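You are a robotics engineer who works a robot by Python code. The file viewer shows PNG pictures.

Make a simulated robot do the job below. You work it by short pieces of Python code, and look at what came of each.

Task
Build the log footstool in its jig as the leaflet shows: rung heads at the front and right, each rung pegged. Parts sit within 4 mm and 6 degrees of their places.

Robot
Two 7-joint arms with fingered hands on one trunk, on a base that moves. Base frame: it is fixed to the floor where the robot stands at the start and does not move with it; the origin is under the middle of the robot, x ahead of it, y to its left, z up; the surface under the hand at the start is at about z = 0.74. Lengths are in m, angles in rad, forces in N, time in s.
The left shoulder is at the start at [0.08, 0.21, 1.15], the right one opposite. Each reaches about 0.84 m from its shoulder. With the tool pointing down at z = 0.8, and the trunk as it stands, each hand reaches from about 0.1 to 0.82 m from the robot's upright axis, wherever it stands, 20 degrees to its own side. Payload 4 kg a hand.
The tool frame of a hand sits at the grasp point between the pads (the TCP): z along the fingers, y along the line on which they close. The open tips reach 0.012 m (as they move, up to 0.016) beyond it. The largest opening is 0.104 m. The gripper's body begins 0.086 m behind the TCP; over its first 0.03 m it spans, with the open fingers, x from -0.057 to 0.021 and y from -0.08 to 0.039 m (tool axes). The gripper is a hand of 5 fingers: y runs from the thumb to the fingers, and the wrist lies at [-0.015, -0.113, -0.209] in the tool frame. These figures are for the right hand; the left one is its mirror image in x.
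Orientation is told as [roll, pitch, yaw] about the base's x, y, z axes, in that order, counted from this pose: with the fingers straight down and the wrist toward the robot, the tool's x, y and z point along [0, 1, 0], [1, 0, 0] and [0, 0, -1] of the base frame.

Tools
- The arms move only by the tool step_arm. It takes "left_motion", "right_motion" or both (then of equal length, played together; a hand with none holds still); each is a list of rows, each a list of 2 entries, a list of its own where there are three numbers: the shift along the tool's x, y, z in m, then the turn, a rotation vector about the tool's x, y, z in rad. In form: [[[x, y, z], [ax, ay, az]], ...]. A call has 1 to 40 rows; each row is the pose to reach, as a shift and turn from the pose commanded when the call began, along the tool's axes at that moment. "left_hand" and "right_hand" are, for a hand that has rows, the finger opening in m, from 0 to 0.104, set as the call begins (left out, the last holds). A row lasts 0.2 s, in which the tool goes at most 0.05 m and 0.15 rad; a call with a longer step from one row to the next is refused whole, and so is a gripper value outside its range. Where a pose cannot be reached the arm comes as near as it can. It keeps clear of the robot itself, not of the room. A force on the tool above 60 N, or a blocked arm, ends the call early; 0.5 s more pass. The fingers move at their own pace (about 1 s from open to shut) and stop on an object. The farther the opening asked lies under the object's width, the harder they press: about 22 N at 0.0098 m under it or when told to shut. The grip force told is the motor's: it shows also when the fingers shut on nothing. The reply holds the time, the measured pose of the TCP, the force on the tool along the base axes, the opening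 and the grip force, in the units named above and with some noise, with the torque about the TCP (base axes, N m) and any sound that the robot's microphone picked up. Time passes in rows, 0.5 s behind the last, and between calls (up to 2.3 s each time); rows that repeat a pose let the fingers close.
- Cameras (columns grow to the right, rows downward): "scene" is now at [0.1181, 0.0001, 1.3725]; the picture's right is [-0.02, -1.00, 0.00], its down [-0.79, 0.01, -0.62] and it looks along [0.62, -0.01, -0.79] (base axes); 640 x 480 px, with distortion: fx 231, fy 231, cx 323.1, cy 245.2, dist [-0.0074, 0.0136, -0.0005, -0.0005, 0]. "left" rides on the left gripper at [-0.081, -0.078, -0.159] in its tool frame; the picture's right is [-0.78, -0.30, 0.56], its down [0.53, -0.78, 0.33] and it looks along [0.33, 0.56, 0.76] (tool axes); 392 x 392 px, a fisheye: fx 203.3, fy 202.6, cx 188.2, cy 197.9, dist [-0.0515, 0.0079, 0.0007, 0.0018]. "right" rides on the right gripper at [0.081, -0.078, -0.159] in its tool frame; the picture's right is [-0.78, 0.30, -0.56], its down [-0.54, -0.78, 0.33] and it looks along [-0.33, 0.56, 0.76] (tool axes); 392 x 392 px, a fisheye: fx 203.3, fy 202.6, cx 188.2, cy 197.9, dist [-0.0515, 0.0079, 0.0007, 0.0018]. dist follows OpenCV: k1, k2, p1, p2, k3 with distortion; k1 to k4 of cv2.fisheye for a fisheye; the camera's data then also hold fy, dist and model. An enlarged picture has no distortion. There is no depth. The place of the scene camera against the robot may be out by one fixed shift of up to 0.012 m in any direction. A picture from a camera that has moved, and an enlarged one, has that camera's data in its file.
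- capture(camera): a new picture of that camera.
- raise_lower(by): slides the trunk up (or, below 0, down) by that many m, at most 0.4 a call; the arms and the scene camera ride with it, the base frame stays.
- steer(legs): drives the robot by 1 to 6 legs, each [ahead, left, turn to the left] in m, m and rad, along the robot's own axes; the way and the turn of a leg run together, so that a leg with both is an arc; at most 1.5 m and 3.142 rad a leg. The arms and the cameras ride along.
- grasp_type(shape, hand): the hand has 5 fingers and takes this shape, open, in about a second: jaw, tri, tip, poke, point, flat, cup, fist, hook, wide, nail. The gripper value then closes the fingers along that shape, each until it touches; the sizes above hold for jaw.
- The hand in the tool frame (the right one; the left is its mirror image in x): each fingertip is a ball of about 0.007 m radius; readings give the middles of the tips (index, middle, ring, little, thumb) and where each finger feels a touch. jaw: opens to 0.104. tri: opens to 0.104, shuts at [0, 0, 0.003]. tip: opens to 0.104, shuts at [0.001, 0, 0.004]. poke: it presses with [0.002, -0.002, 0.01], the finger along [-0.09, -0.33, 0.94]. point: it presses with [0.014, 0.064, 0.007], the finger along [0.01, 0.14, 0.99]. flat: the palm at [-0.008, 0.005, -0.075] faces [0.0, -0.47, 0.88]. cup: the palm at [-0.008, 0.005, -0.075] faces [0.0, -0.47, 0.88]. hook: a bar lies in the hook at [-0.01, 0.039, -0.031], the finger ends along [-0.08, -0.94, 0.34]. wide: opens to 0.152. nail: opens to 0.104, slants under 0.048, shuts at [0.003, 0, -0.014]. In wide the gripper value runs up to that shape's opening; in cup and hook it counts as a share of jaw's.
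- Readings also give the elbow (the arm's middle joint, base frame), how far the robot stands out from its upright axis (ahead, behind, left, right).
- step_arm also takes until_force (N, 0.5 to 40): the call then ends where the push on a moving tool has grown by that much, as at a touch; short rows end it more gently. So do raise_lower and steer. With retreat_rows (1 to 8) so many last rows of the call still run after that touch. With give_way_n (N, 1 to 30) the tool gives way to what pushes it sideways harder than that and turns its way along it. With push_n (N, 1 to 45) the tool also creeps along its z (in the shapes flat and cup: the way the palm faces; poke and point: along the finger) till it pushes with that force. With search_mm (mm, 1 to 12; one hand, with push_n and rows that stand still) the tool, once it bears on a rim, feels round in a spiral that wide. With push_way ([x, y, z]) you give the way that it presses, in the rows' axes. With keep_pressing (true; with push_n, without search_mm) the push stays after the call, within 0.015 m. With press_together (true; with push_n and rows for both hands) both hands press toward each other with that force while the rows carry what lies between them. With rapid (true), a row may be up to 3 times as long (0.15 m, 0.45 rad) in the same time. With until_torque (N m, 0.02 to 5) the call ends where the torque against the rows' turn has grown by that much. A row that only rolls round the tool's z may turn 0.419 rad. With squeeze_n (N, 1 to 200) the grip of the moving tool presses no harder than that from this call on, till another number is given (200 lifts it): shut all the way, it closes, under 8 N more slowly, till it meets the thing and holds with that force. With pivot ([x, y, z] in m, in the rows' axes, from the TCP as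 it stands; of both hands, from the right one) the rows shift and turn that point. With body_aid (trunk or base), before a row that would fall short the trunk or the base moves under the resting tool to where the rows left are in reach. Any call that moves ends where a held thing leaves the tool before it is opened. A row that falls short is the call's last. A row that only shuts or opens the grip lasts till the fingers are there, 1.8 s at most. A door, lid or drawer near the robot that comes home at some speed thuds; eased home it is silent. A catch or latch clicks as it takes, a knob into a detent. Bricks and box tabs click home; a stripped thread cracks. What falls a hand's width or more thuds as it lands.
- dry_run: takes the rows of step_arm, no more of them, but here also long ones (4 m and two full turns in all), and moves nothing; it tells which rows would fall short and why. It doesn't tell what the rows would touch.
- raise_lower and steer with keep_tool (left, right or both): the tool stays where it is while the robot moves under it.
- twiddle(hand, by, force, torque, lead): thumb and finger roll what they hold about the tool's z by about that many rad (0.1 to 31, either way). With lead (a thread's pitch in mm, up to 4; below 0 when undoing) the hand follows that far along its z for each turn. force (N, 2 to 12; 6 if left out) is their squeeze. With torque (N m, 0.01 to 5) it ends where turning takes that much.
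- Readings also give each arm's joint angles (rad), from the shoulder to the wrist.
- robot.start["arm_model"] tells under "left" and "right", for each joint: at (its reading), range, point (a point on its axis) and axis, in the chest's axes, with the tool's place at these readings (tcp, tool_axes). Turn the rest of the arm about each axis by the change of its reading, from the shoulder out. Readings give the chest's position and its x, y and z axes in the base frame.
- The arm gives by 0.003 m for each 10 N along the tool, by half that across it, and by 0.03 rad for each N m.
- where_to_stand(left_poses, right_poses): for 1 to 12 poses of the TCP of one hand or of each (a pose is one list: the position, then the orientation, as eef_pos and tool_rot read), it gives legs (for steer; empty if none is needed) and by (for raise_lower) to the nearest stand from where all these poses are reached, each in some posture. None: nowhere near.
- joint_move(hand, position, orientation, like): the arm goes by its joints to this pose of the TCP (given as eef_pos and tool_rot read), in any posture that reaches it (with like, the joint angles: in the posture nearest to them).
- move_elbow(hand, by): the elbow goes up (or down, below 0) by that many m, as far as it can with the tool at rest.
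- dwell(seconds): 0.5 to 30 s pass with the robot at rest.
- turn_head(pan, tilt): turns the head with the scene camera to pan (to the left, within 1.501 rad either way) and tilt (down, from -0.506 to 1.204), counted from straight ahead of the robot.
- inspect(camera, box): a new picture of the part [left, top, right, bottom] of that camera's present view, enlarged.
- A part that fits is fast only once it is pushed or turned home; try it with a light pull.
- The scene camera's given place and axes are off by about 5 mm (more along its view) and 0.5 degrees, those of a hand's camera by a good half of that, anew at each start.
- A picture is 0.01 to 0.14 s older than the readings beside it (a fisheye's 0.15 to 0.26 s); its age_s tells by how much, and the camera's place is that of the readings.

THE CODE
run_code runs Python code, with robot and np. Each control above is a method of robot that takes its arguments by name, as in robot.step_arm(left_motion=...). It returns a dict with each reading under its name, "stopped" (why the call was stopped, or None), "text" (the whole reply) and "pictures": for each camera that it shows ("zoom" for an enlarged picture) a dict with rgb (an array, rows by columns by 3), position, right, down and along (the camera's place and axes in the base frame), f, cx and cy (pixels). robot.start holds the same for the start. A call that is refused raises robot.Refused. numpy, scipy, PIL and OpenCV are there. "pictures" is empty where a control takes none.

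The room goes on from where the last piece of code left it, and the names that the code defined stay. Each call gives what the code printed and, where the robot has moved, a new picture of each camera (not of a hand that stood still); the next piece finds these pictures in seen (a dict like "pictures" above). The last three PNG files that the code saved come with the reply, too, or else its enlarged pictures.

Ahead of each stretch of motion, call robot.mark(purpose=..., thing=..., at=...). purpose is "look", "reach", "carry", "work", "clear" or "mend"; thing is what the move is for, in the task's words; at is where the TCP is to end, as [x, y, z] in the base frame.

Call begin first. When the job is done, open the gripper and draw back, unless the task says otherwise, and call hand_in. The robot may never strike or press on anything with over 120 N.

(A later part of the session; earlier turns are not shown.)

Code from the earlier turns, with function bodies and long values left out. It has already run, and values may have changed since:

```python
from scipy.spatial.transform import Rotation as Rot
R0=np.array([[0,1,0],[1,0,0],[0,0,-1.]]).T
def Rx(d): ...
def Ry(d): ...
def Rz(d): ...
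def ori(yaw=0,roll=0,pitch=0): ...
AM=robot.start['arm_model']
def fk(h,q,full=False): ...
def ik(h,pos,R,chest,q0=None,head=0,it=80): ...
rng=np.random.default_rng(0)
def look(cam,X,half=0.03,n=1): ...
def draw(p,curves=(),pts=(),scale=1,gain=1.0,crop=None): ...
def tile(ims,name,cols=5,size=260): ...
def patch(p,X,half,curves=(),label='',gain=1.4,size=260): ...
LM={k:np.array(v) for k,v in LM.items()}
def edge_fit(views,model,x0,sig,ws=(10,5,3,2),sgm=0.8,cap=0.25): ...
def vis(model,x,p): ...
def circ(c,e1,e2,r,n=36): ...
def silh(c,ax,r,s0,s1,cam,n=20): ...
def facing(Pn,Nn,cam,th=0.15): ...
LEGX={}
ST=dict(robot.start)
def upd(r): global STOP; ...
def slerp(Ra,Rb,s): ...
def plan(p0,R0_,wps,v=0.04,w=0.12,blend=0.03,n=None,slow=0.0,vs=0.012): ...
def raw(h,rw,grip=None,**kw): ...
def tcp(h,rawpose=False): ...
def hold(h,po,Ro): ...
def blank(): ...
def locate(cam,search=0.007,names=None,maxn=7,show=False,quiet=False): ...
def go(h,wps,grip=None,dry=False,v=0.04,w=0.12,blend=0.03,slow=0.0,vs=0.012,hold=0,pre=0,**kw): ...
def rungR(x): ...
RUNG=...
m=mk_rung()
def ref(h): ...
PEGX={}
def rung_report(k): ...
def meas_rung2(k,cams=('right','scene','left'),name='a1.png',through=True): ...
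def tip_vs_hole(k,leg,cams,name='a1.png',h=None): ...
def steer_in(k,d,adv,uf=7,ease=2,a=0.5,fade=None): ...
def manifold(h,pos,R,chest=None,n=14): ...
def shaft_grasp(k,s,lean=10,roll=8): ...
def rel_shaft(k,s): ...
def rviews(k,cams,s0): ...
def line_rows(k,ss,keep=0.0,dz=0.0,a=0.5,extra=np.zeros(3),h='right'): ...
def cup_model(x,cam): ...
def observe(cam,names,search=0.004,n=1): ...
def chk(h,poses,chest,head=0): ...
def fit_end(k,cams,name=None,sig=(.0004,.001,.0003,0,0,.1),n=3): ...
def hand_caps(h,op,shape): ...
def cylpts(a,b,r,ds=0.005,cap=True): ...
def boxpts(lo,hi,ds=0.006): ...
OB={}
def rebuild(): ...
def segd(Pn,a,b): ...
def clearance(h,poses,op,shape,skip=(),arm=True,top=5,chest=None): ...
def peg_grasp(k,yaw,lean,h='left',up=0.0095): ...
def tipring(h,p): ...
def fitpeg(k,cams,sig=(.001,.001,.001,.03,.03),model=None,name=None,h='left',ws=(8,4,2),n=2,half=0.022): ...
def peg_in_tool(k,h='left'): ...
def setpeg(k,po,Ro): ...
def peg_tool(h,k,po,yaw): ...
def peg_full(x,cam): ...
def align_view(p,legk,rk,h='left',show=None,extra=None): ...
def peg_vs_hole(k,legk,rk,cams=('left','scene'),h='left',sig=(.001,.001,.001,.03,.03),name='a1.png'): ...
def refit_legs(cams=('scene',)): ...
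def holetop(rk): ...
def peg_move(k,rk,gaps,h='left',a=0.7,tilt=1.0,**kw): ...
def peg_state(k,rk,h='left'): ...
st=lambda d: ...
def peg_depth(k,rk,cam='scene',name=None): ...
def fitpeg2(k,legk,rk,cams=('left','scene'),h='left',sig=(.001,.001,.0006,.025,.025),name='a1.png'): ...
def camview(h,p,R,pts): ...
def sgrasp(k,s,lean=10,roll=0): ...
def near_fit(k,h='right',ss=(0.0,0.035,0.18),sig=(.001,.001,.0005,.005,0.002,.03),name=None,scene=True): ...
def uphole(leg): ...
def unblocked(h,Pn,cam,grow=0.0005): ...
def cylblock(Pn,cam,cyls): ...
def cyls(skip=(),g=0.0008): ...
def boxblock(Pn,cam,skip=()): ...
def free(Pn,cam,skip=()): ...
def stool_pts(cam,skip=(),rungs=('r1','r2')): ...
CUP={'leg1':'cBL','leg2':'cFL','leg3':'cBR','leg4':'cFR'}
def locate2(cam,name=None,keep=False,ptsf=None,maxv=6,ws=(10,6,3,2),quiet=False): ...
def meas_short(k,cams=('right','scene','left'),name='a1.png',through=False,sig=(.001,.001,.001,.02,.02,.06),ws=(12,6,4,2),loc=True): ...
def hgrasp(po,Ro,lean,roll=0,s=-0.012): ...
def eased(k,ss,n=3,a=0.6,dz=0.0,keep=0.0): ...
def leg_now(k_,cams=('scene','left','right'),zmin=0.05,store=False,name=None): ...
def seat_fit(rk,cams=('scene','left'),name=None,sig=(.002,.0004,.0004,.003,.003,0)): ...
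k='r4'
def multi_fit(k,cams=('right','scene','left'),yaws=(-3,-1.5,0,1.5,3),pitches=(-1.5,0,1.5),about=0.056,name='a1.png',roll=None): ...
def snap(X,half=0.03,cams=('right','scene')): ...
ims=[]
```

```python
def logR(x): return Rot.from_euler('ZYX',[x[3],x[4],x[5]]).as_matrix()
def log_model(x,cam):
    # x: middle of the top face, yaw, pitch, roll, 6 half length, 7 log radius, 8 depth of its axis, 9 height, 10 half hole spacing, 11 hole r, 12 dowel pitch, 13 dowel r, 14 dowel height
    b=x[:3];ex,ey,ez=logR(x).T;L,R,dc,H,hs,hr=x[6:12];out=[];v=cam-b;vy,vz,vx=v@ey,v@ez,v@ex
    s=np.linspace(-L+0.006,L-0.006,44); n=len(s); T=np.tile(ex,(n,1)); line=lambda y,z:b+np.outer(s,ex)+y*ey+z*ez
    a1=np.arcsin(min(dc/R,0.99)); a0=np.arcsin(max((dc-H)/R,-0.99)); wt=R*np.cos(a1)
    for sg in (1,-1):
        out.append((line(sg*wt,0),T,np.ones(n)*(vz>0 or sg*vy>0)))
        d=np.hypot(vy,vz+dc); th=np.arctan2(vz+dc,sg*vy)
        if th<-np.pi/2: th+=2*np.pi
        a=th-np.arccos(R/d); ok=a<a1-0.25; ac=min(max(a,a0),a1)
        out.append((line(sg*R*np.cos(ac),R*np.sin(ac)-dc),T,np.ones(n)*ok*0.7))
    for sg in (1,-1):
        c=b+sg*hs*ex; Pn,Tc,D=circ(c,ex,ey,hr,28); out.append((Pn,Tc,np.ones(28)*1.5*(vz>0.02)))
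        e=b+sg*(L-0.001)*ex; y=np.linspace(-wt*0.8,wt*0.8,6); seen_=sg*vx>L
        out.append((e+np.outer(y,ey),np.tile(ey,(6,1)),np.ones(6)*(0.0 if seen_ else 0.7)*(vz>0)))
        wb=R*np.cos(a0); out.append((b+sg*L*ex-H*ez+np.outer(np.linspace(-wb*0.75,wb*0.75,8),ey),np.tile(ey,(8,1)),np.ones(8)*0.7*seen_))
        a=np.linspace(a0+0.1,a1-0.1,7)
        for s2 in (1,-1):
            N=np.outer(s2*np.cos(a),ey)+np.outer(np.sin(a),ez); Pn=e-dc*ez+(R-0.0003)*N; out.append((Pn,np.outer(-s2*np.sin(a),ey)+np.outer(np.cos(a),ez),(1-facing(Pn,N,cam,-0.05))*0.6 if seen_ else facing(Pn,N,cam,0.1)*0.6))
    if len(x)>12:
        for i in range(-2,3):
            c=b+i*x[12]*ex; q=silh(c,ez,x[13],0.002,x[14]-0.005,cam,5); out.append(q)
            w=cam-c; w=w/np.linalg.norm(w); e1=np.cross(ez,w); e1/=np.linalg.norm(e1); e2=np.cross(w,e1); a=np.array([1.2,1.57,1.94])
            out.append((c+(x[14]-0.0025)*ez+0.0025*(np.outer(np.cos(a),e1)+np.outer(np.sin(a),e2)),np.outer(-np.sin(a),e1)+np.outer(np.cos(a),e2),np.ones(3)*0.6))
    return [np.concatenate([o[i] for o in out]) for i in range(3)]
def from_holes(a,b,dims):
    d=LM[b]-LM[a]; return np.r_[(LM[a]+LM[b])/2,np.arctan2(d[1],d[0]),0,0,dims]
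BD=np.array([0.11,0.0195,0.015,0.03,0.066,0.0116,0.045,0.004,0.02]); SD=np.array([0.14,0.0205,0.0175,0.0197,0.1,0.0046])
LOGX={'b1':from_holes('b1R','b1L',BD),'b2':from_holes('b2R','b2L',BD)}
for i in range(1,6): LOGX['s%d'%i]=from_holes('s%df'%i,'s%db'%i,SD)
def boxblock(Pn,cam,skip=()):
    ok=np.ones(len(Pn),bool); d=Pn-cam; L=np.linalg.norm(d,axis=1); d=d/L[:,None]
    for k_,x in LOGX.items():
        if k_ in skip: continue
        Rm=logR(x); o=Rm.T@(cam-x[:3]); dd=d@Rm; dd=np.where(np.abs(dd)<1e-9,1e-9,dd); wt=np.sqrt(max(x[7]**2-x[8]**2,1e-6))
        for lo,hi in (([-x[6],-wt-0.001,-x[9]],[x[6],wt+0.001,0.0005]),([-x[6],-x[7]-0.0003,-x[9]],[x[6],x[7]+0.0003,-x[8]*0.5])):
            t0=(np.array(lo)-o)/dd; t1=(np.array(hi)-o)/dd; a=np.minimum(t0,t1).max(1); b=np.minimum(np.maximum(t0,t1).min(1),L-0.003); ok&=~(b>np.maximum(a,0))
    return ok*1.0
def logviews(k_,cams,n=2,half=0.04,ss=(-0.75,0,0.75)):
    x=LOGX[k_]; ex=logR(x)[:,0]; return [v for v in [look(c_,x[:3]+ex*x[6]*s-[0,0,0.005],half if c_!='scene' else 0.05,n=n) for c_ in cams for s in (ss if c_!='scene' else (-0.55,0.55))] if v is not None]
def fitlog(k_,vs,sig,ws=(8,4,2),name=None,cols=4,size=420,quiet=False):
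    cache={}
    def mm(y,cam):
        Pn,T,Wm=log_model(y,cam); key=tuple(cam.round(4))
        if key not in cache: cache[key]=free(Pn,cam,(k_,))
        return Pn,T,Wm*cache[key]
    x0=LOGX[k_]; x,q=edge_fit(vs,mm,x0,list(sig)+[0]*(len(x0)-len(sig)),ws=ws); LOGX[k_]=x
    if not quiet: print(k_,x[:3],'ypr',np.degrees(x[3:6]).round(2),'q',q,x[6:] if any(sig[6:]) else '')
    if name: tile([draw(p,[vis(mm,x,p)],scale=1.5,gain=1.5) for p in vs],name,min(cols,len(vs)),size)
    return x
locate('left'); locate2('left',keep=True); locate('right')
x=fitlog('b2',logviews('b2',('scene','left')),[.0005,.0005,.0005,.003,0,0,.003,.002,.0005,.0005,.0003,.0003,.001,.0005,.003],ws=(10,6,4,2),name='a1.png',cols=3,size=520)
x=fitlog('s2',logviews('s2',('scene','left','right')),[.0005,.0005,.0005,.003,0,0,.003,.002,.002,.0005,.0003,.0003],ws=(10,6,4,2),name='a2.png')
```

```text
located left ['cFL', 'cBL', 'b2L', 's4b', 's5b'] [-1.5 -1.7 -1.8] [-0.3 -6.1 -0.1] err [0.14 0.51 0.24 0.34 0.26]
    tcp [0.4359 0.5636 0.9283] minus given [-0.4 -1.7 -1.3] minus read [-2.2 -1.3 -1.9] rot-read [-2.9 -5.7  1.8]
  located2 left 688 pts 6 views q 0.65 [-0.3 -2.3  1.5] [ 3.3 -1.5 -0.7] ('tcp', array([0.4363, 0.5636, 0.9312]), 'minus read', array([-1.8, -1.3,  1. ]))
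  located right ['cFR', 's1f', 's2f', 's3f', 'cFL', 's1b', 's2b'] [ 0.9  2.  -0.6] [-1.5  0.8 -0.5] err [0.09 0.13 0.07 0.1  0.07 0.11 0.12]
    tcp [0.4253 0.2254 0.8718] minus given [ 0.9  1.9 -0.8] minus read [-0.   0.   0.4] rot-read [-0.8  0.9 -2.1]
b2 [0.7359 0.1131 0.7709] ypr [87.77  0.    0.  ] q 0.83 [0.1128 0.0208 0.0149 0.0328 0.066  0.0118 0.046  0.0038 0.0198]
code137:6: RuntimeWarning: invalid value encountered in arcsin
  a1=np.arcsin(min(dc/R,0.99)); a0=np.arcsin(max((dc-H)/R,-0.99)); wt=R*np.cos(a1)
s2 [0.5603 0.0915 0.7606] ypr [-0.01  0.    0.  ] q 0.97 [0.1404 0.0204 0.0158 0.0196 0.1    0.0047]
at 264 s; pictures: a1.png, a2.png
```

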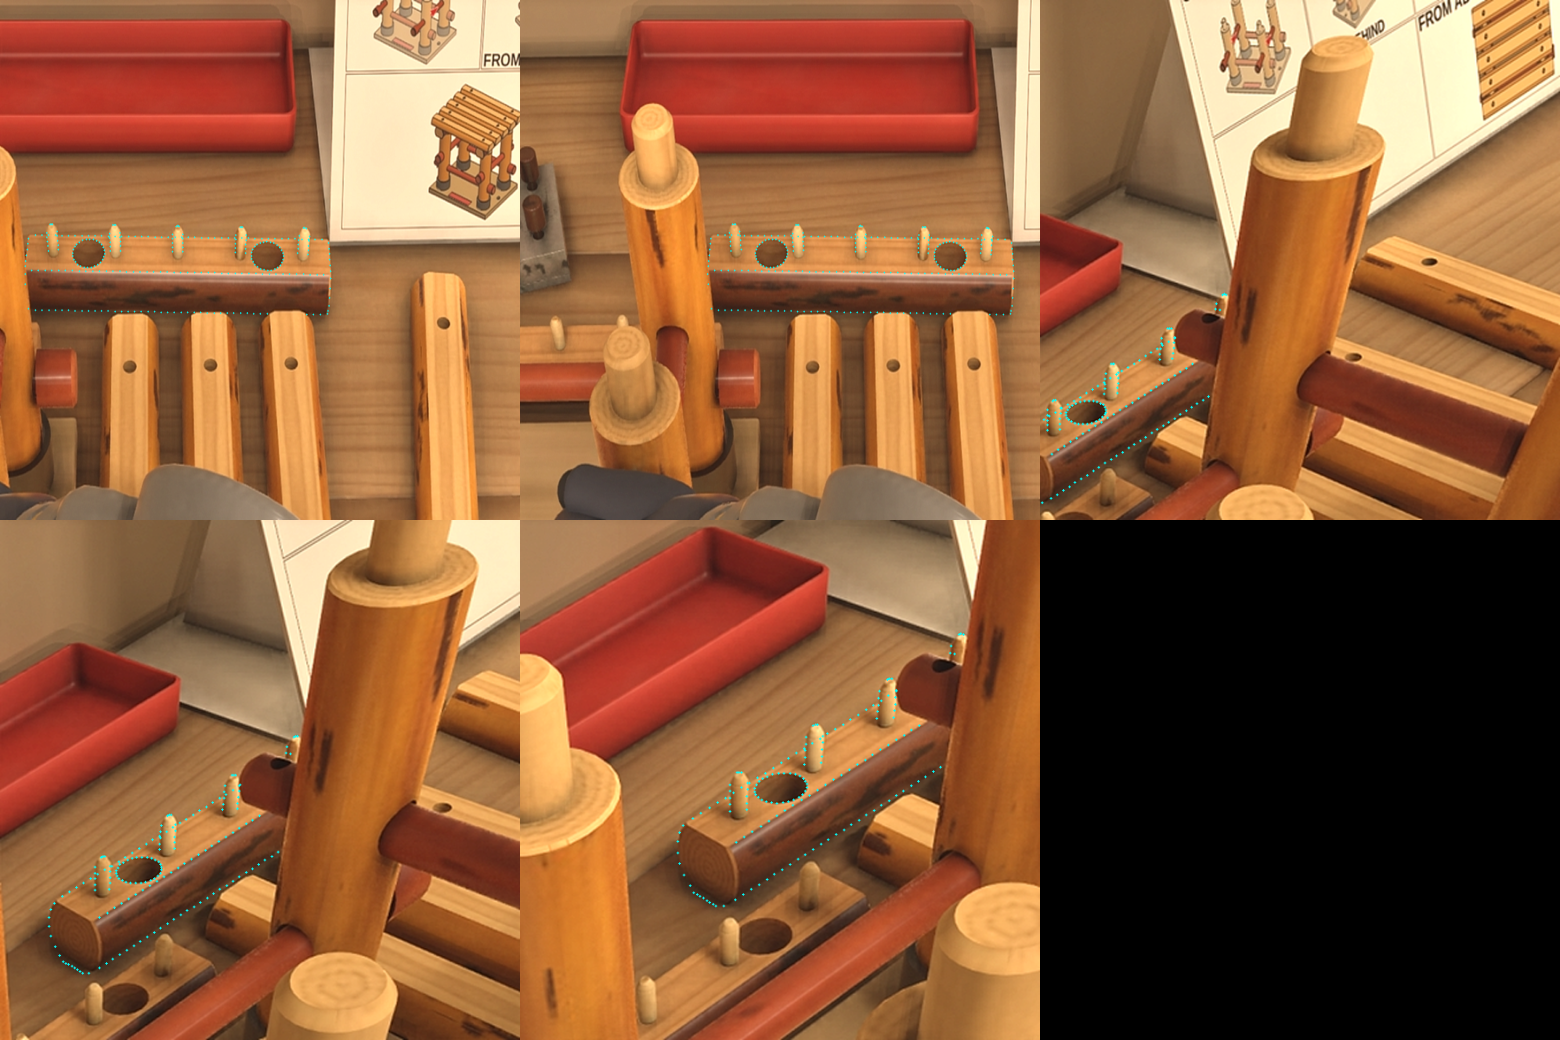

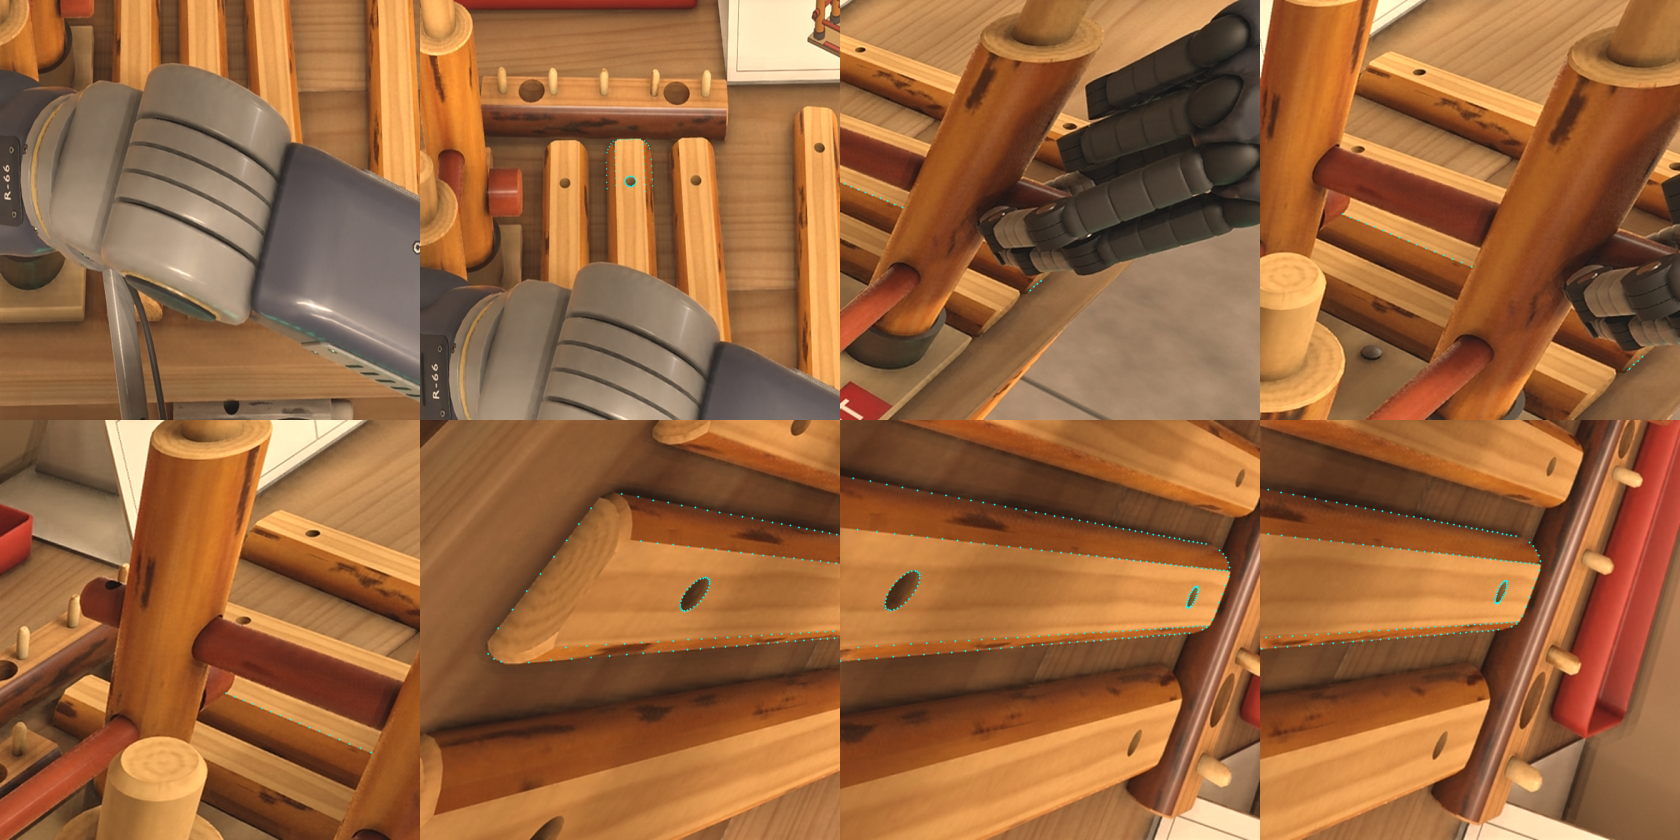

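```python
BD=np.array([0.1122,0.0205,0.0148,0.0298,0.066,0.0117,0.046,0.0039,0.0198]); SD=np.array([0.14,0.0204,0.0158,0.0196,0.1,0.0047])
LOGX={'b1':from_holes('b1R','b1L',BD),'b2':from_holes('b2R','b2L',BD)}
for i in range(1,6): LOGX['s%d'%i]=from_holes('s%df'%i,'s%db'%i,SD)
def logpts(x,ds=0.004):
    L,R,dc,H=x[6:10]; a=np.linspace(np.arcsin((dc-H)/R),np.arcsin(dc/R),9); yz=[(sg*R*np.cos(t),R*np.sin(t)-dc) for t in a for sg in (1,-1)]+[(y,0) for y in (-.009,-.003,.003,.009)]
    Pn=[(s,y,z) for s in np.arange(-L,L+1e-6,2*L/int(2*L/ds)) for y,z in yz]+[(sg*L,y,-H*f) for sg in (1,-1) for y in (-.012,-.004,.004,.012) for f in (0.3,0.6,0.9)]; Pn=np.array(Pn)
    if len(x)>12: Pn=np.vstack([Pn]+[cylpts([i*x[12],0,0],[i*x[12],0,x[14]],x[13],0.004) for i in range(-2,3)])
    return x[:3]+Pn@logR(x).T
_rebuild=rebuild
def rebuild():
    _rebuild()
    for k_,x in LOGX.items(): OB[k_]=logpts(x)
for n_ in ('bear1','bear2'): OB.pop(n_,None)
for k_,cup in CUP.items(): OB[cup]=cylpts(LM[cup]-[0,0,0.028],LM[cup],0.026)
OB['plate']=boxpts(np.array([0.412,0.187,0.742]),np.array([0.637,0.464,0.756]))
OB['leaflet']=np.array([(0.775+0.3*(z-0.742),y,z) for y in np.arange(-0.4,0.0,0.01) for z in np.arange(0.742,1.03,0.01)])
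PEGX['q3']=np.r_[0.6219,0.4251,0.879,0,0,PEGX['pFL'][5:]]; PEGX['q4']=np.r_[0.6219,0.2259,0.879,0,0,PEGX['pFL'][5:]]
rebuild()
def clr(h,p,R,op,shape,skip=(),q=None,chest=None):
    cs=[(n,p+R@a,p+R@b,r) for n,a,b,r in hand_caps(h,op,shape)]
    if q is not None: pts=fk(h,q,True)[2]; cs+=[('forearm',pts[3]+chest,pts[5]+chest,0.052),('upperarm',pts[1]+chest,pts[3]+chest,0.06)]
    res=[]
    for k_,Pn in OB.items():
        if k_ in skip: continue
        Pn=Pn[np.linalg.norm(Pn-p,axis=1)<(0.35 if q is None else 0.8)]
        if len(Pn): res.append(min((round(float(segd(Pn,a,b).min()-r)*1000),k_,n) for n,a,b,r in cs))
    return sorted(res)
for dy in (0,0.012):
  for pitch in (15,20,25,30):
    for lean in (-5,0,5,10):
        R=Ry(pitch)@Rx(-lean)@R0; p=LOGX['b1'][:3]+[0,dy,-0.0125]-R@[0,0,0.0035]
        print(dy,pitch,lean,clr('left',p,R,0.056,'tri',skip=('b1','pFR','pBR'))[:4])
blank()
```

```text
0 15 -5 [(-13, 'leg3', 'cam'), (2, 'table', 'tip0'), (4, 'plate', 'thumbtip'), (9, 'block', 'finger1')]
0 15 0 [(-9, 'leg3', 'cam'), (2, 'table', 'tip0'), (4, 'plate', 'thumbtip'), (8, 'block', 'finger1')]
0 15 5 [(0, 'leg3', 'cam'), (1, 'leg1', 'wrist'), (2, 'table', 'tip1'), (4, 'plate', 'thumbtip')]
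0 15 10 [(-17, 'leg1', 'wrist'), (2, 'table', 'tip1'), (5, 'block', 'finger1'), (5, 'plate', 'thumbtip')]
0 20 -5 [(0, 'table', 'tip0'), (2, 'leg3', 'cam'), (7, 'block', 'finger1'), (7, 'plate', 'thumbtip')]
0 20 0 [(1, 'table', 'tip0'), (4, 'block', 'finger1'), (7, 'leg3', 'cam'), (7, 'plate', 'thumbtip')]
0 20 5 [(0, 'table', 'tip1'), (2, 'block', 'finger1'), (7, 'plate', 'thumbtip'), (11, 'leg1', 'wrist')]
0 20 10 [(-5, 'leg1', 'wrist'), (0, 'table', 'tip1'), (1, 'block', 'finger1'), (7, 'plate', 'thumbtip')]
0 25 -5 [(-2, 'table', 'tip0'), (3, 'block', 'finger1'), (10, 'plate', 'thumbtip'), (18, 'leg3', 'cam')]
0 25 0 [(-2, 'table', 'tip0'), (1, 'block', 'finger1'), (10, 'plate', 'thumbtip'), (23, 'leg3', 'cam')]
0 25 5 [(-2, 'block', 'finger1'), (-2, 'table', 'tip1'), (10, 'plate', 'thumbtip'), (24, 'leg1', 'wrist')]
0 25 10 [(-3, 'block', 'finger1'), (-2, 'table', 'tip1'), (10, 'plate', 'thumbtip'), (11, 'leg1', 'wrist')]
0 30 -5 [(-4, 'table', 'tip0'), (3, 'block', 'finger1'), (13, 'plate', 'thumbtip'), (34, 'leg3', 'cam')]
0 30 0 [(-3, 'table', 'tip0'), (0, 'block', 'finger1'), (13, 'plate', 'thumbtip'), (39, 'leg3', 'cam')]
0 30 5 [(-3, 'block', 'finger1'), (-3, 'table', 'tip0'), (13, 'plate', 'thumbtip'), (40, 'leg1', 'wrist')]
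0 30 10 [(-4, 'block', 'finger1'), (-4, 'table', 'tip1'), (13, 'plate', 'thumbtip'), (28, 'leg1', 'wrist')]
0.012 15 -5 [(-11, 'leg3', 'cam'), (2, 'table', 'tip0'), (4, 'plate', 'thumbtip'), (6, 'block', 'finger1')]
0.012 15 0 [(-3, 'leg3', 'cam'), (2, 'table', 'tip0'), (4, 'plate', 'thumbtip'), (6, 'block', 'finger1')]
0.012 15 5 [(-10, 'leg1', 'wrist'), (2, 'table', 'tip1'), (4, 'plate', 'thumbtip'), (5, 'block', 'finger1')]
0.012 15 10 [(-26, 'leg1', 'wrist'), (2, 'table', 'tip1'), (4, 'plate', 'thumbtip'), (5, 'block', 'finger1')]
0.012 20 -5 [(0, 'table', 'tip0'), (2, 'block', 'finger1'), (4, 'leg3', 'cam'), (7, 'plate', 'thumbtip')]
0.012 20 0 [(0, 'table', 'tip0'), (2, 'block', 'finger1'), (7, 'plate', 'thumbtip'), (11, 'leg3', 'cam')]
0.012 20 5 [(1, 'block', 'finger1'), (1, 'table', 'tip0'), (2, 'leg1', 'wrist'), (7, 'plate', 'thumbtip')]
0.012 20 10 [(-12, 'leg1', 'wrist'), (0, 'table', 'tip1'), (1, 'block', 'finger1'), (7, 'plate', 'thumbtip')]
0.012 25 -5 [(-3, 'block', 'finger1'), (-2, 'table', 'tip0'), (10, 'plate', 'thumbtip'), (19, 'leg3', 'cam')]
0.012 25 0 [(-3, 'block', 'finger1'), (-2, 'table', 'tip0'), (10, 'plate', 'thumbtip'), (26, 'leg3', 'cam')]
0.012 25 5 [(-3, 'block', 'finger1'), (-1, 'table', 'tip0'), (10, 'plate', 'thumbtip'), (16, 'leg1', 'wrist')]
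0.012 25 10 [(-2, 'block', 'finger1'), (-2, 'table', 'tip1'), (5, 'leg1', 'wrist'), (10, 'plate', 'thumbtip')]
0.012 30 -5 [(-5, 'block', 'finger1'), (-4, 'table', 'tip0'), (13, 'plate', 'thumbtip'), (35, 'leg3', 'cam')]
0.012 30 0 [(-4, 'block', 'finger1'), (-4, 'table', 'tip0'), (13, 'plate', 'thumbtip'), (40, 'r1', 'thumb')]
0.012 30 5 [(-4, 'block', 'finger1'), (-3, 'table', 'tip0'), (13, 'plate', 'thumbtip'), (33, 'leg1', 'wrist')]
0.012 30 10 [(-4, 'table', 'tip1'), (-3, 'block', 'finger1'), (13, 'plate', 'thumbtip'), (22, 'leg1', 'wrist')]
at 264 s; pictures: a1.png
```

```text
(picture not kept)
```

```python
def ikc(h,p,R,chest,op,shape,skip=(),n=7):
    lim=np.array(AM[h]['range']); s=1 if h=='left' else -1; best=None
    for i in range(n):
        q0=np.array([rng.uniform(-.3,1.4),rng.uniform(0.5,1.4),-rng.uniform(0.3,1.8),1.2,rng.uniform(0,1.8),-1.4,rng.uniform(-1.5,0.5)])
        q,e,mg,el=ik(h,p,R,np.array(chest),q0,0,it=30)
        c=[t for t in clr(h,p,R,op,shape,skip,q,np.array(chest)) if t[2] in('forearm','upperarm')] if e<2e-3 else [(0,'','')]
        c=c[0] if c else (99,'','')
        sc=-e*100+min(mg,0.4)+min(c[0],40)/100
        if best is None or sc>best[0]: best=(sc,q,e,mg,c)
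    return best[1:]
def evalstand(PS,chest):
    out=[]
    for nm,(h,p,R,sk) in PS.items():
        q,e,mg,c=ikc(h,np.array(p),R,chest,0.03,'tri',sk,4); out.append(f"{nm}:{'X%.0f'%(e*300) if e>2e-3 else '%.2f'%mg}/q4={q[3]:.1f}"+(f"/{c[0]}{c[1]}" if c[0]<45 and e<2e-3 else ''))
    print(chest,' '.join(out))
Rb1=Ry(22)@Rx(-2)@R0
PS={'pFR':('left',*peg_grasp('pFR',-35,20),('pFR',)),'pBR':('left',*peg_grasp('pBR',-20,20),('pBR','pFR')),
    'H3':('left',(0.624,0.425,0.892),ori(-90,-20),('q3',)),'H3up':('left',(0.63,0.425,0.93),ori(-90,-20),('q3',)),'H4':('left',(0.624,0.226,0.892),ori(-90,-20),('q4',)),'H4up':('left',(0.63,0.226,0.93),ori(-90,-20),('q4',)),
    'b1':('left',(0.671,0.325,0.764),Rb1,('b1',)),'b1pl':('left',(0.525,0.425,0.995),Rz(-90)@Rb1,('b1',)),
    'b2':('right',(0.736,0.113,0.761),ori(0,10),('b2',)),'b2pl':('right',(0.525,0.226,0.995),ori(90,10),('b2',))}
for ch in ((0.1,0.25,1.15),(0.1,0.25,1.22),(0.1,0.25,1.28),(0.13,0.2,1.2),(0.13,0.2,1.28),(0.1,0.3,1.22)):
    evalstand(PS,ch)
blank()
```

```text
(0.1, 0.25, 1.15) pFR:0.43/q4=0.5/22leg1 pBR:0.37/q4=0.4/21leg1 H3:0.23/q4=0.8 H3up:0.22/q4=0.7 H4:0.44/q4=0.7/40leg1 H4up:0.39/q4=0.7 b1:0.71/q4=1.0/-22leg1 b1pl:0.39/q4=1.6 b2:1.04/q4=1.1 b2pl:0.53/q4=1.5
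(0.1, 0.25, 1.22) pFR:X1/q4=0.0 pBR:X18/q4=0.0 H3:0.32/q4=0.7 H3up:0.30/q4=0.7 H4:0.50/q4=0.6 H4up:0.45/q4=0.6 b1:0.83/q4=0.9/-6leg1 b1pl:0.43/q4=1.7 b2:0.93/q4=1.0 b2pl:0.45/q4=1.5
(0.1, 0.25, 1.28) pFR:X61/q4=0.0 pBR:X36/q4=0.0 H3:0.37/q4=0.5 H3up:0.34/q4=0.5 H4:0.37/q4=0.4 H4up:0.44/q4=0.5 b1:0.62/q4=0.7/5leg1 b1pl:0.52/q4=1.7 b2:0.70/q4=0.7 b2pl:0.64/q4=1.5
(0.13, 0.2, 1.2) pFR:0.49/q4=0.5/22leg1 pBR:0.44/q4=0.5/23leg1 H3:0.25/q4=0.8 H3up:0.23/q4=0.8 H4:0.54/q4=0.9 H4up:0.43/q4=0.9 b1:0.70/q4=1.1/-18leg1 b1pl:0.41/q4=1.8 b2:1.11/q4=1.1 b2pl:0.43/q4=1.6
(0.13, 0.2, 1.28) pFR:X19/q4=0.0 pBR:X8/q4=0.0 H3:0.35/q4=0.7 H3up:0.30/q4=0.7 H4:0.48/q4=0.7 H4up:0.53/q4=0.8 b1:0.87/q4=0.9/5leg1 b1pl:0.53/q4=1.8 b2:0.84/q4=0.9 b2pl:0.66/q4=1.6
(0.1, 0.3, 1.22) pFR:0.02/q4=0.1/32leg1 pBR:X18/q4=0.0 H3:0.38/q4=0.7 H3up:0.33/q4=0.7 H4:0.42/q4=0.5/42leg2 H4up:0.45/q4=0.5 b1:0.74/q4=0.8/-10leg1 b1pl:0.43/q4=1.7 b2:0.92/q4=1.0 b2pl:0.54/q4=1.6
at 264 s; pictures: a1.png
```

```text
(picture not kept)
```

```python
def mani2(h,pos,R,chest,op=0.056,shape='tri',skip=(),N=30):
    chest=np.array(chest); lim=np.array(AM[h]['range']); out=[]; rg=np.random.default_rng(3)
    for i in range(N):
        q=np.array([rg.uniform(-.5,1.5),rg.uniform(0.5,1.8),rg.uniform(-2.5,0.5),1.0,rg.uniform(-1,2.5),-1.2,rg.uniform(-1.5,1)])
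        for k_ in range(40):
            p_,Rt,pts,axs=fk(h,q,True); e=np.r_[pos-chest-p_,0.3*Rot.from_matrix(R@Rt.T).as_rotvec()]
            if np.linalg.norm(e)<1e-4: break
            J=np.r_[np.cross(axs,p_-pts).T,0.3*axs.T]; dq=J.T@np.linalg.solve(J@J.T+1e-4*np.eye(6),e); q=np.clip(q+dq*min(1,0.4/np.abs(dq).max()),lim[:,0],lim[:,1])
        if np.linalg.norm(e)<1e-3 and q[5]<0: out.append((pts[3]+chest,q))
    out.sort(key=lambda a:-a[1][2]); last=None
    for el,q in out:
        if last is None or np.linalg.norm(el-last)>0.045:
            c=[t for t in clr(h,pos,R,op,shape,skip,q,chest) if t[2] in('forearm','upperarm')]; print('   el',el.round(2),'q',q.round(2),c[:2]); last=el
for ch in ((0.13,0.2,1.2),(0.13,0.2,1.28),(0.13,0.1,1.2),(0.13,0.1,1.28)):
    print(ch); mani2('left',np.array((0.671,0.325,0.764)),Rb1,ch,skip=('b1',))
blank()
```

```text
(0.13, 0.2, 1.2)
   el [0.35 0.39 0.94] q [-0.13  0.57 -0.01  1.14 -0.   -1.45  0.16] [(-20, 'leg2', 'forearm'), (8, 'leg1', 'forearm')]
   el [0.37 0.45 0.95] q [ 0.18  0.63 -0.57  1.14  0.27 -1.42  0.35] [(-51, 'leg2', 'forearm'), (-6, 'leg1', 'forearm')]
   el [0.38 0.5  0.97] q [ 0.38  0.75 -1.    1.14  0.52 -1.36  0.51] [(-34, 'leg2', 'forearm'), (-17, 'leg1', 'forearm')]
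   el [0.41 0.53 1.01] q [ 0.47  0.91 -1.33  1.14  0.75 -1.25  0.66] [(-17, 'leg1', 'forearm'), (3, 'leg2', 'forearm')]
   el [0.43 0.55 1.06] q [ 0.49  1.06 -1.58  1.14  0.95 -1.14  0.76] [(-9, 'leg1', 'forearm'), (33, 'leg2', 'forearm')]
   el [0.47 0.55 1.13] q [ 0.43  1.32 -1.98  1.14  1.3  -0.9   0.9 ] [(10, 'leg1', 'forearm'), (77, 'leg2', 'forearm')]
   el [0.49 0.51 1.2 ] q [ 0.3   1.52 -2.35  1.14  1.66 -0.66  0.93] [(24, 'leg1', 'forearm'), (104, 'leg2', 'forearm')]
   el [0.5  0.47 1.23] q [ 0.19  1.61 -2.57  1.14  1.93 -0.52  0.87] [(115, 'leg2', 'forearm')]
(0.13, 0.2, 1.28)
   el [0.35 0.39 1.01] q [-0.15  0.55  0.02  0.9  -0.01 -1.19  0.16] [(3, 'leg2', 'forearm'), (14, 'leg1', 'forearm')]
   el [0.36 0.44 1.02] q [ 0.15  0.6  -0.59  0.9   0.27 -1.17  0.34] [(-9, 'leg2', 'forearm'), (4, 'leg1', 'forearm')]
   el [0.38 0.48 1.04] q [ 0.31  0.7  -1.    0.9   0.49 -1.12  0.48] [(0, 'leg1', 'forearm'), (3, 'leg2', 'forearm')]
   el [0.41 0.51 1.08] q [ 0.4   0.85 -1.4   0.9   0.76 -1.02  0.63] [(1, 'leg1', 'forearm'), (32, 'leg2', 'forearm')]
   el [0.46 0.52 1.17] q [ 0.34  1.15 -2.03  0.9   1.28 -0.76  0.83] [(18, 'leg1', 'forearm'), (87, 'leg2', 'forearm')]
   el [0.49 0.49 1.22] q [ 0.23  1.3  -2.37  0.9   1.64 -0.58  0.87] [(108, 'leg2', 'forearm')]
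(0.13, 0.1, 1.2)
   el [0.35 0.32 0.94] q [ 0.07  0.56  0.03  1.15  0.04 -1.46 -0.08] [(22, 'leg1', 'forearm'), (23, 'leg2', 'forearm')]
   el [0.35 0.38 0.95] q [ 0.4   0.61 -0.53  1.15  0.3  -1.43  0.11] [(-12, 'leg2', 'forearm'), (10, 'leg1', 'forearm')]
   el [0.35 0.42 0.96] q [ 0.57  0.7  -0.88  1.15  0.5  -1.37  0.24] [(-33, 'leg2', 'forearm'), (2, 'leg1', 'forearm')]
   el [0.37 0.46 0.99] q [ 0.68  0.84 -1.21  1.15  0.71 -1.28  0.37] [(-29, 'leg2', 'forearm'), (-4, 'leg1', 'forearm')]
   el [0.38 0.49 1.04] q [ 0.73  1.01 -1.51  1.15  0.94 -1.15  0.5 ] [(-3, 'leg1', 'forearm'), (3, 'leg2', 'forearm')]
   el [0.43 0.5  1.14] q [ 0.67  1.32 -1.99  1.15  1.36 -0.86  0.65] [(13, 'leg1', 'forearm'), (63, 'leg2', 'forearm')]
   el [0.46 0.47 1.2 ] q [ 0.53  1.52 -2.34  1.15  1.72 -0.62  0.66] [(26, 'leg1', 'forearm'), (97, 'leg2', 'forearm')]
(0.13, 0.1, 1.28)
   el [0.35 0.32 1.01] q [ 0.06  0.54  0.06  0.92  0.03 -1.2  -0.1 ] [(26, 'leg1', 'forearm'), (41, 'leg2', 'forearm')]
   el [0.35 0.37 1.02] q [ 0.37  0.58 -0.55  0.92  0.31 -1.17  0.08] [(13, 'leg2', 'forearm'), (17, 'leg1', 'forearm')]
   el [0.36 0.42 1.05] q [ 0.56  0.7  -1.04  0.92  0.57 -1.1   0.24] [(7, 'leg2', 'forearm'), (11, 'leg1', 'forearm')]
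   el [0.37 0.45 1.08] q [ 0.63  0.84 -1.39  0.92  0.81 -1.01  0.37] [(10, 'leg1', 'forearm'), (23, 'leg2', 'forearm')]
   el [0.43 0.48 1.17] q [ 0.58  1.15 -2.03  0.92  1.35 -0.73  0.57] [(21, 'leg1', 'forearm'), (78, 'leg2', 'forearm')]
   el [0.46 0.45 1.22] q [ 0.47  1.3  -2.36  0.92  1.71 -0.54  0.58] [(104, 'leg2', 'forearm')]
at 264 s; pictures: a1.png
```

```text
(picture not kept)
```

```python
def simq(h,poses,q,chest,op=0.028,shape='tip',skip=(),label='',top=4):
    lim=np.array(AM[h]['range']); q=np.array(q,float); chest=np.array(chest); res={}; worst=0; mg=9
    for i,(p,R) in enumerate(poses):
        for k_ in range(30):
            p_,Rt,pts,axs=fk(h,q,True); e=np.r_[p-chest-p_,0.3*Rot.from_matrix(R@Rt.T).as_rotvec()]
            if np.linalg.norm(e)<2e-4: break
            J=np.r_[np.cross(axs,p_-pts).T,0.3*axs.T]; dq=J.T@np.linalg.solve(J@J.T+3e-4*np.eye(6),e); q=np.clip(q+dq*min(1,0.3/np.abs(dq).max()),lim[:,0],lim[:,1])
        worst=max(worst,np.linalg.norm(e)); mg=min(mg,np.minimum(q-lim[:,0],lim[:,1]-q).min())
        for d_,k_,n in clr(h,p,R,op,shape,skip,q,chest):
            if d_<res.get(k_,(999,))[0]: res[k_]=(d_,k_,n,i)
    print(label,len(poses),'rows err',round(worst,4),'margin',round(mg,2),'q',q.round(2),'el',(pts[3]+chest).round(2),sorted(res.values())[:top]); return q
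for ch in (np.array([0.13,0.2,1.15]),np.array([0.13,0.2,1.2])):
    print(ch); sh=ch-np.array(ST['chest position']); pc,Rc=tcp('left'); pc=pc+sh; q=ST['left_joint angles']
    for k_,yaw,Hh,qn,sk in (('pFR',-40,np.array([0.624,0.2259,0.892]),'q4',('q3',)),('pBR',-30,np.array([0.624,0.4251,0.892]),'q3',('pFR',))):
        pg,Rg=peg_grasp(k_,yaw,20); RH=ori(-90,-20)
        wps=([(pc+[0.035,0,0.03],Rc)] if k_=='pBR' else [])+[(pg-Rg[:,2]*0.06,Rg),(pg,Rg)]
        q=simq('left',plan(pc,Rc,wps),q,ch,skip=(k_,qn,'block','table')+sk,label='reach '+k_)
        wps=[(pg+[0,0,0.065],Rg),(Hh+[0.05,0,0.05],RH),(Hh+[0,0,0.036],RH),(Hh,RH)]
        q=simq('left',plan(pg,Rg,wps),q,ch,0.01,skip=(k_,qn,'block','table')+sk,label='carry'); pc,Rc=Hh,RH
KP={'H3':(0.622,0.4251,0.885),'H4':(0.622,0.2259,0.885),'s1b':LM['s1b'],'s1f':LM['s1f'],'b2L':LM['b2L'],'cFR':LM['cFR']}
for p_,yaw,ln in (((0.55,0.02,0.92),60,10),((0.55,0.0,0.9),45,10),((0.6,0.0,0.9),45,0),((0.6,0.0,0.88),60,10),((0.65,0.03,0.88),45,10)):
    print(p_,yaw,ln,end=' '); camview('right',np.array(p_),ori(yaw,ln),KP)
blank()
```

```text
[0.13 0.2  1.15]
reach pFR 12 rows err 0.0002 margin 0.55 q [ 0.46  1.16 -1.31  0.59  1.83 -1.05 -0.72] el [0.44 0.55 1.03] [(13, 'pBR', 'curl2', 11), (36, 'leg1', 'forearm', 11), (56, 'b1', 'thumbtip', 11), (57, 'tray', 'finger0', 11)]
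carry 14 rows err 0.0001 margin 0.41 q [ 0.34  1.29 -1.32  0.98  1.92 -1.49 -0.87] el [0.47 0.52 1.06] [(5, 'leg3', 'thumbtip', 12), (5, 'r4', 'tip0', 13), (18, 'pBR', 'finger0', 0), (40, 'leg1', 'forearm', 0)]
reach pBR 14 rows err 0.0001 margin 0.38 q [ 0.37  1.2  -1.28  0.42  1.84 -0.97 -0.65] el [0.46 0.53 1.04] [(8, 'q4', 'thumbtip', 0), (16, 'leg3', 'thumbtip', 0), (17, 'r4', 'thumbtip', 0), (26, 'tray', 'finger0', 13)]
carry 15 rows err 0.0001 margin 0.17 q [ 0.69  1.3  -1.31  0.9   1.91 -1.76 -1.2 ] el [0.42 0.61 1.07] [(5, 'leg1', 'thumbtip', 13), (5, 'r3', 'tip0', 14), (37, 'tray', 'finger0', 0), (42, 'pFL', 'thumbtip', 14)]
[0.13 0.2  1.2 ]
reach pFR 13 rows err 0.0002 margin 0.36 q [ 0.37  1.1  -1.27  0.4   1.87 -1.02 -0.88] el [0.45 0.52 1.06] [(13, 'pBR', 'curl2', 12), (32, 'leg1', 'forearm', 12), (56, 'b1', 'thumbtip', 12), (57, 'tray', 'finger0', 12)]
carry 14 rows err 0.0001 margin 0.41 q [ 0.32  1.21 -1.35  0.92  1.88 -1.44 -0.96] el [0.47 0.52 1.09] [(5, 'leg3', 'thumbtip', 12), (5, 'r4', 'tip0', 13), (18, 'pBR', 'finger0', 0), (37, 'leg1', 'forearm', 0)]
reach pBR 14 rows err 0.0002 margin 0.11 q [ 0.24  1.16 -1.21  0.15  1.92 -0.96 -0.87] el [0.47 0.49 1.07] [(8, 'q4', 'thumbtip', 0), (16, 'leg3', 'thumbtip', 0), (17, 'r4', 'thumbtip', 0), (26, 'tray', 'finger0', 13)]
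carry 15 rows err 0.0002 margin 0.19 q [ 0.67  1.23 -1.35  0.84  1.87 -1.71 -1.29] el [0.42 0.6  1.1 ] [(5, 'leg1', 'thumbtip', 13), (5, 'r3', 'tip0', 14), (37, 'tray', 'finger0', 0), (42, 'pFL', 'thumbtip', 14)]
(0.55, 0.02, 0.92) 60 10 cam [ 0.466 -0.021  1.091] {'H3': ([179, 67], 131, []), 'H4': ([195, 120], 78, []), 's1b': ([192, 192], 7, []), 's1f': ([92, 189], 97, []), 'b2L': ([222, 179], 39, ['finger0']), 'cFR': ([94, 147], 107, ['leg4'])}
(0.55, 0.0, 0.9) 45 10 cam [ 0.458 -0.018  1.071] {'H3': ([136, 47], 160, []), 'H4': ([164, 94], 107, []), 's1b': ([173, 167], 34, []), 's1f': ([72, 187], 117, []), 'b2L': ([200, 149], 51, []), 'cFR': ([65, 144], 134, ['leg4'])}
(0.6, 0.0, 0.9) 45 0 cam [0.488 0.002 1.059] {'H3': ([122, 28], 182, []), 'H4': ([140, 81], 127, []), 's1b': ([141, 162], 59, []), 's1f': ([32, 177], 158, []), 'b2L': ([173, 144], 56, []), 'cFR': ([30, 128], 173, ['leg4'])}
(0.6, 0.0, 0.88) 60 10 cam [ 0.516 -0.041  1.051] {'H3': ([165, 46], 154, []), 'H4': ([175, 90], 109, []), 's1b': ([175, 172], 29, []), 's1f': ([65, 166], 127, []), 'b2L': ([210, 160], 44, []), 'cFR': ([71, 124], 139, ['leg4'])}
(0.65, 0.03, 0.88) 45 10 cam [0.558 0.012 1.051] {'H3': ([97, 43], 180, ['leg3']), 'H4': ([110, 96], 128, []), 's1b': ([132, 185], 57, []), 's1f': ([18, 213], 170, []), 'b2L': ([169, 160], 43, []), 'cFR': ([12, 163], 179, ['leg4'])}
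at 264 s; pictures: a1.png
```

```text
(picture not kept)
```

```python
for n_ in ('q3','q4'): PEGX.pop(n_); OB.pop(n_)
rebuild(); pc,Rc=tcp('right'); p0,Rn=ref('right'); W=np.array([0.388,-0.05,0.91]); RW=ori(52,8)
wps=[(pc+[-0.045,0,0.01],Rc),(np.array([0.355,0.13,0.90]),slerp(Rc,RW,0.3)),(W,RW)]
simq('right',plan(p0,Rn,wps)[1:],ST['right_joint angles'],ST['chest position'],0.044,'tri'); go('right',wps,dry=True)
robot.mark(purpose='clear',thing='second short rung',at=list(W))
go('right',wps,grip=0.044,pre=2,squeeze_n=200)
pg,Rg=peg_grasp('pFR',-40,20)
robot.mark(purpose='reach',thing='third peg',at=list(map(float,pg)))
r=upd(robot.steer(legs=[[0.181,0.072,0.0]])); print(r['stopped'],r['robot x, y, heading'],r['chest position'],r['chest axes'][0])
locate('scene'); locate('right'); locate('left')
```

```text
12 rows err 0.0001 margin 0.43 q [ 1.01  0.86 -1.05  1.81  1.28 -1.58 -0.34] el [ 0.13 -0.28  0.95] [(15, 'r4', 'tip1', 0), (38, 'leg4', 'tip1', 0), (64, 'r2', 'thumbtip', 0), (95, 'cFR', 'tip0', 0)]
13 rows; every row is in reach
t 268.9 stopped: None
right tcp [ 0.3878 -0.0511  0.9123] [ 7.9  0.1 52.1] read [0.3871, -0.0505, 0.9098] F [0.1, -0.5, 0.0] M [-0.01, -0.02, -0.03] w 0.0434 gf 0.1 
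   q [1.018, 0.873, -1.059, 1.822, 1.288, -1.576, -0.335] el [0.1299, -0.2795, 0.9482] chest [-0.0514, 0.1282, 1.1498]
  > right joints allow a turn about the tool's z of: [3.316, -2.793]
None [0.1247, 0.1976, 0.007] [0.13, 0.2021, 1.1497] [1.0, 0.0062, -0.002]
  located scene ['cFR', 's1f', 's2f', 'cFL', 's3f', 's4f', 'cBL'] [ 0.1 -0.  -0.3] [-0.3 -0.4  0.6] err [0.11 0.09 0.04 0.01 0.05 0.04 0.  ]
  located right ['s3f', 's4f', 's2f', 's3b', 's4b', 's1b', 'b1R'] [ 1.2  0.9 -0.4] [-0.2  0.7 -0.5] err [0.06 0.07 0.02 0.01 0.09 0.1  0.02]
    tcp [0.5709 0.0265 0.9099] minus given [ 1.1  0.8 -0.5] minus read [ 0.3 -0.4 -0.8] rot-read [3.  0.9 1.2]
  located left ['cFL', 'b1L', 'cFR', 's4b'] [-0.7 -2.3  0.1] [ 1.8 -3.7  0.2] err [0.13 0.04 0.19 0.08]
    tcp [0.6166 0.6402 0.9301] minus given [-0.  -1.9  0.4] minus read [-0.1 -1.7 -0.2] rot-read [-0.8 -6.   0.2]
at 271 s; pictures: scene, right, left, 4887_zoom.png, 4888_zoom.png, 4890_zoom.png
```

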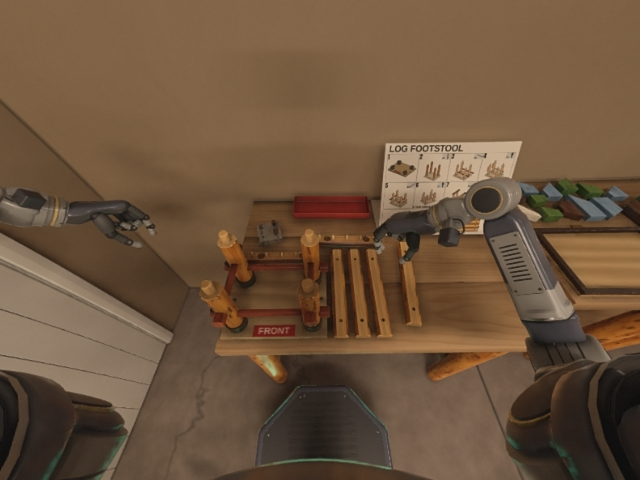

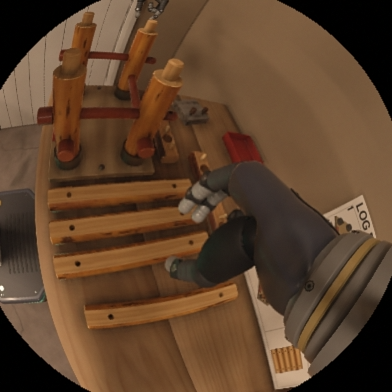

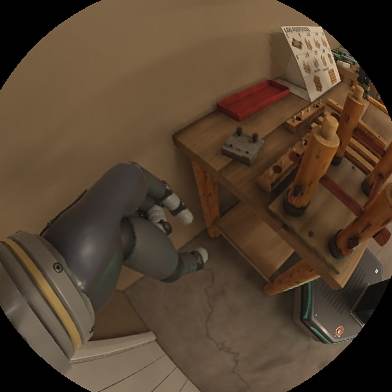

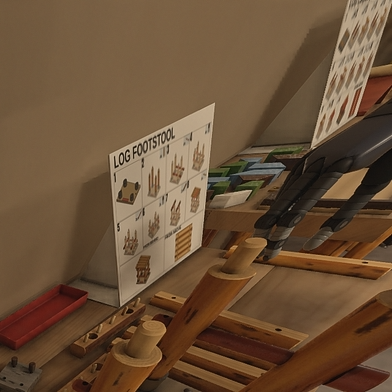

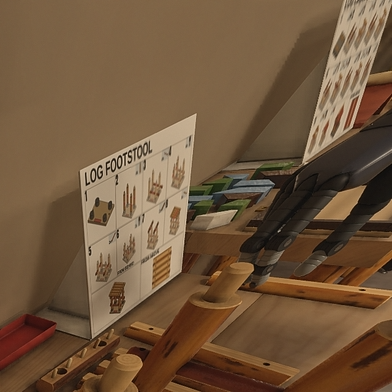

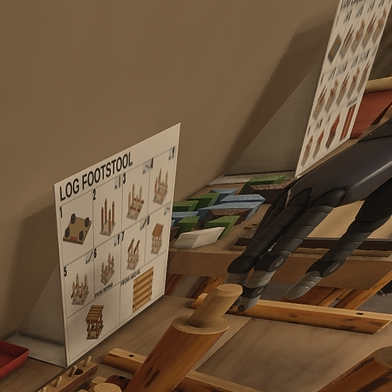

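```python
locate2('left',keep=True)
for k_ in LEGX: leg_now(k_,store=True)
def end_fit(rk,cams=('scene','left','right'),name=None,sig=(.001,.0005,.0004,0,0,.15),n=3):
    x=RUNG[rk]; ex=rungR(x)[:,0]; vs=[v for v in [look(c_,x[:3]+ex*x[10],0.022,n=n) for c_ in cams] if v is not None]; cache={}
    def mm(y,cam):
        Pn,T,Wm=m(y,cam); ex,ey,ez=rungR(y).T; Wm=Wm*((Pn-y[:3])@ex>y[6]-0.13); a=silh(y[:3],ex,y[7],y[6]-0.017,y[6]-0.004,cam,8)
        Pn=np.vstack([Pn,a[0]]);T=np.vstack([T,a[1]]);Wm=np.r_[Wm,a[2]]; key=tuple(cam.round(4))
        if key not in cache: cache[key]=free(Pn,cam,(rk,))
        return Pn,T,Wm*cache[key]
    y,q=edge_fit(vs,mm,x,list(sig)+[0]*6,ws=(6,4,2)); RUNG[rk]=y; print(rk,'shoulder',y[:3],'hole top',holetop(rk),'roll',np.degrees(y[5]).round(1),'q',q)
    return [draw(p,[vis(mm,y,p)],scale=2,gain=1.6) for p in vs]
seat_fit('r4',('scene','right')); seat_fit('r3',('scene','right','left'))
ims=end_fit('r3')+end_fit('r4'); tile(ims,'a1.png',3,520)
for k_ in ('pFR','pBR'): fitpeg(k_,('left','scene','right'),sig=(.001,.001,.001,.01,.01))
```

```text
located2 left 513 pts 5 views q 0.73 [ 0.6 -2.5  0.6] [ 2.6 -0.1 -0.2] ('tcp', array([0.6172, 0.6401, 0.9303]), 'minus read', array([ 0.5, -1.8, -0. ]))
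leg4 base-cup [-0.   0.4] z 0.7579 tilt [0.07 0.02] top-cup [0.  0.1] 0.84
leg3 base-cup [-0.   0.6] z 0.7579 tilt [ 0.01 -0.14] top-cup [-0.5  0.6] 0.84
leg2 base-cup [-0.9 -0.7] z 0.7577 tilt [-0.15  0.14] top-cup [-0.3 -0.1] 0.83
leg1 base-cup [-0.7 -0.5] z 0.7579 tilt [ 0.03 -0.04] top-cup [-0.8 -0.6] 0.77
r4 shoulder [0.4373 0.2252 0.8695] yaw,pitch,roll [ 0.23 -0.19  0.  ] hole [0.6223 0.226  0.8701] q 0.7
r3 shoulder [0.4372 0.4252 0.8696] yaw,pitch,roll [-0.07 -0.1   0.  ] hole [0.6222 0.4249 0.8699] q 0.8
r3 shoulder [0.4373 0.4251 0.8696] hole top [0.6223 0.4251 0.8789] roll -1.3 q 0.78
r4 shoulder [0.4374 0.2255 0.8693] hole top [0.6224 0.2262 0.8789] roll 0.6 q 0.76
pFR [0.7644 0.356  0.7726] tilt [ 1.7 -0.3] q 0.8 
pBR [0.8069 0.3668 0.7728] tilt [ 0.2 -0.3] q 0.78
at 271 s; pictures: a1.png
```

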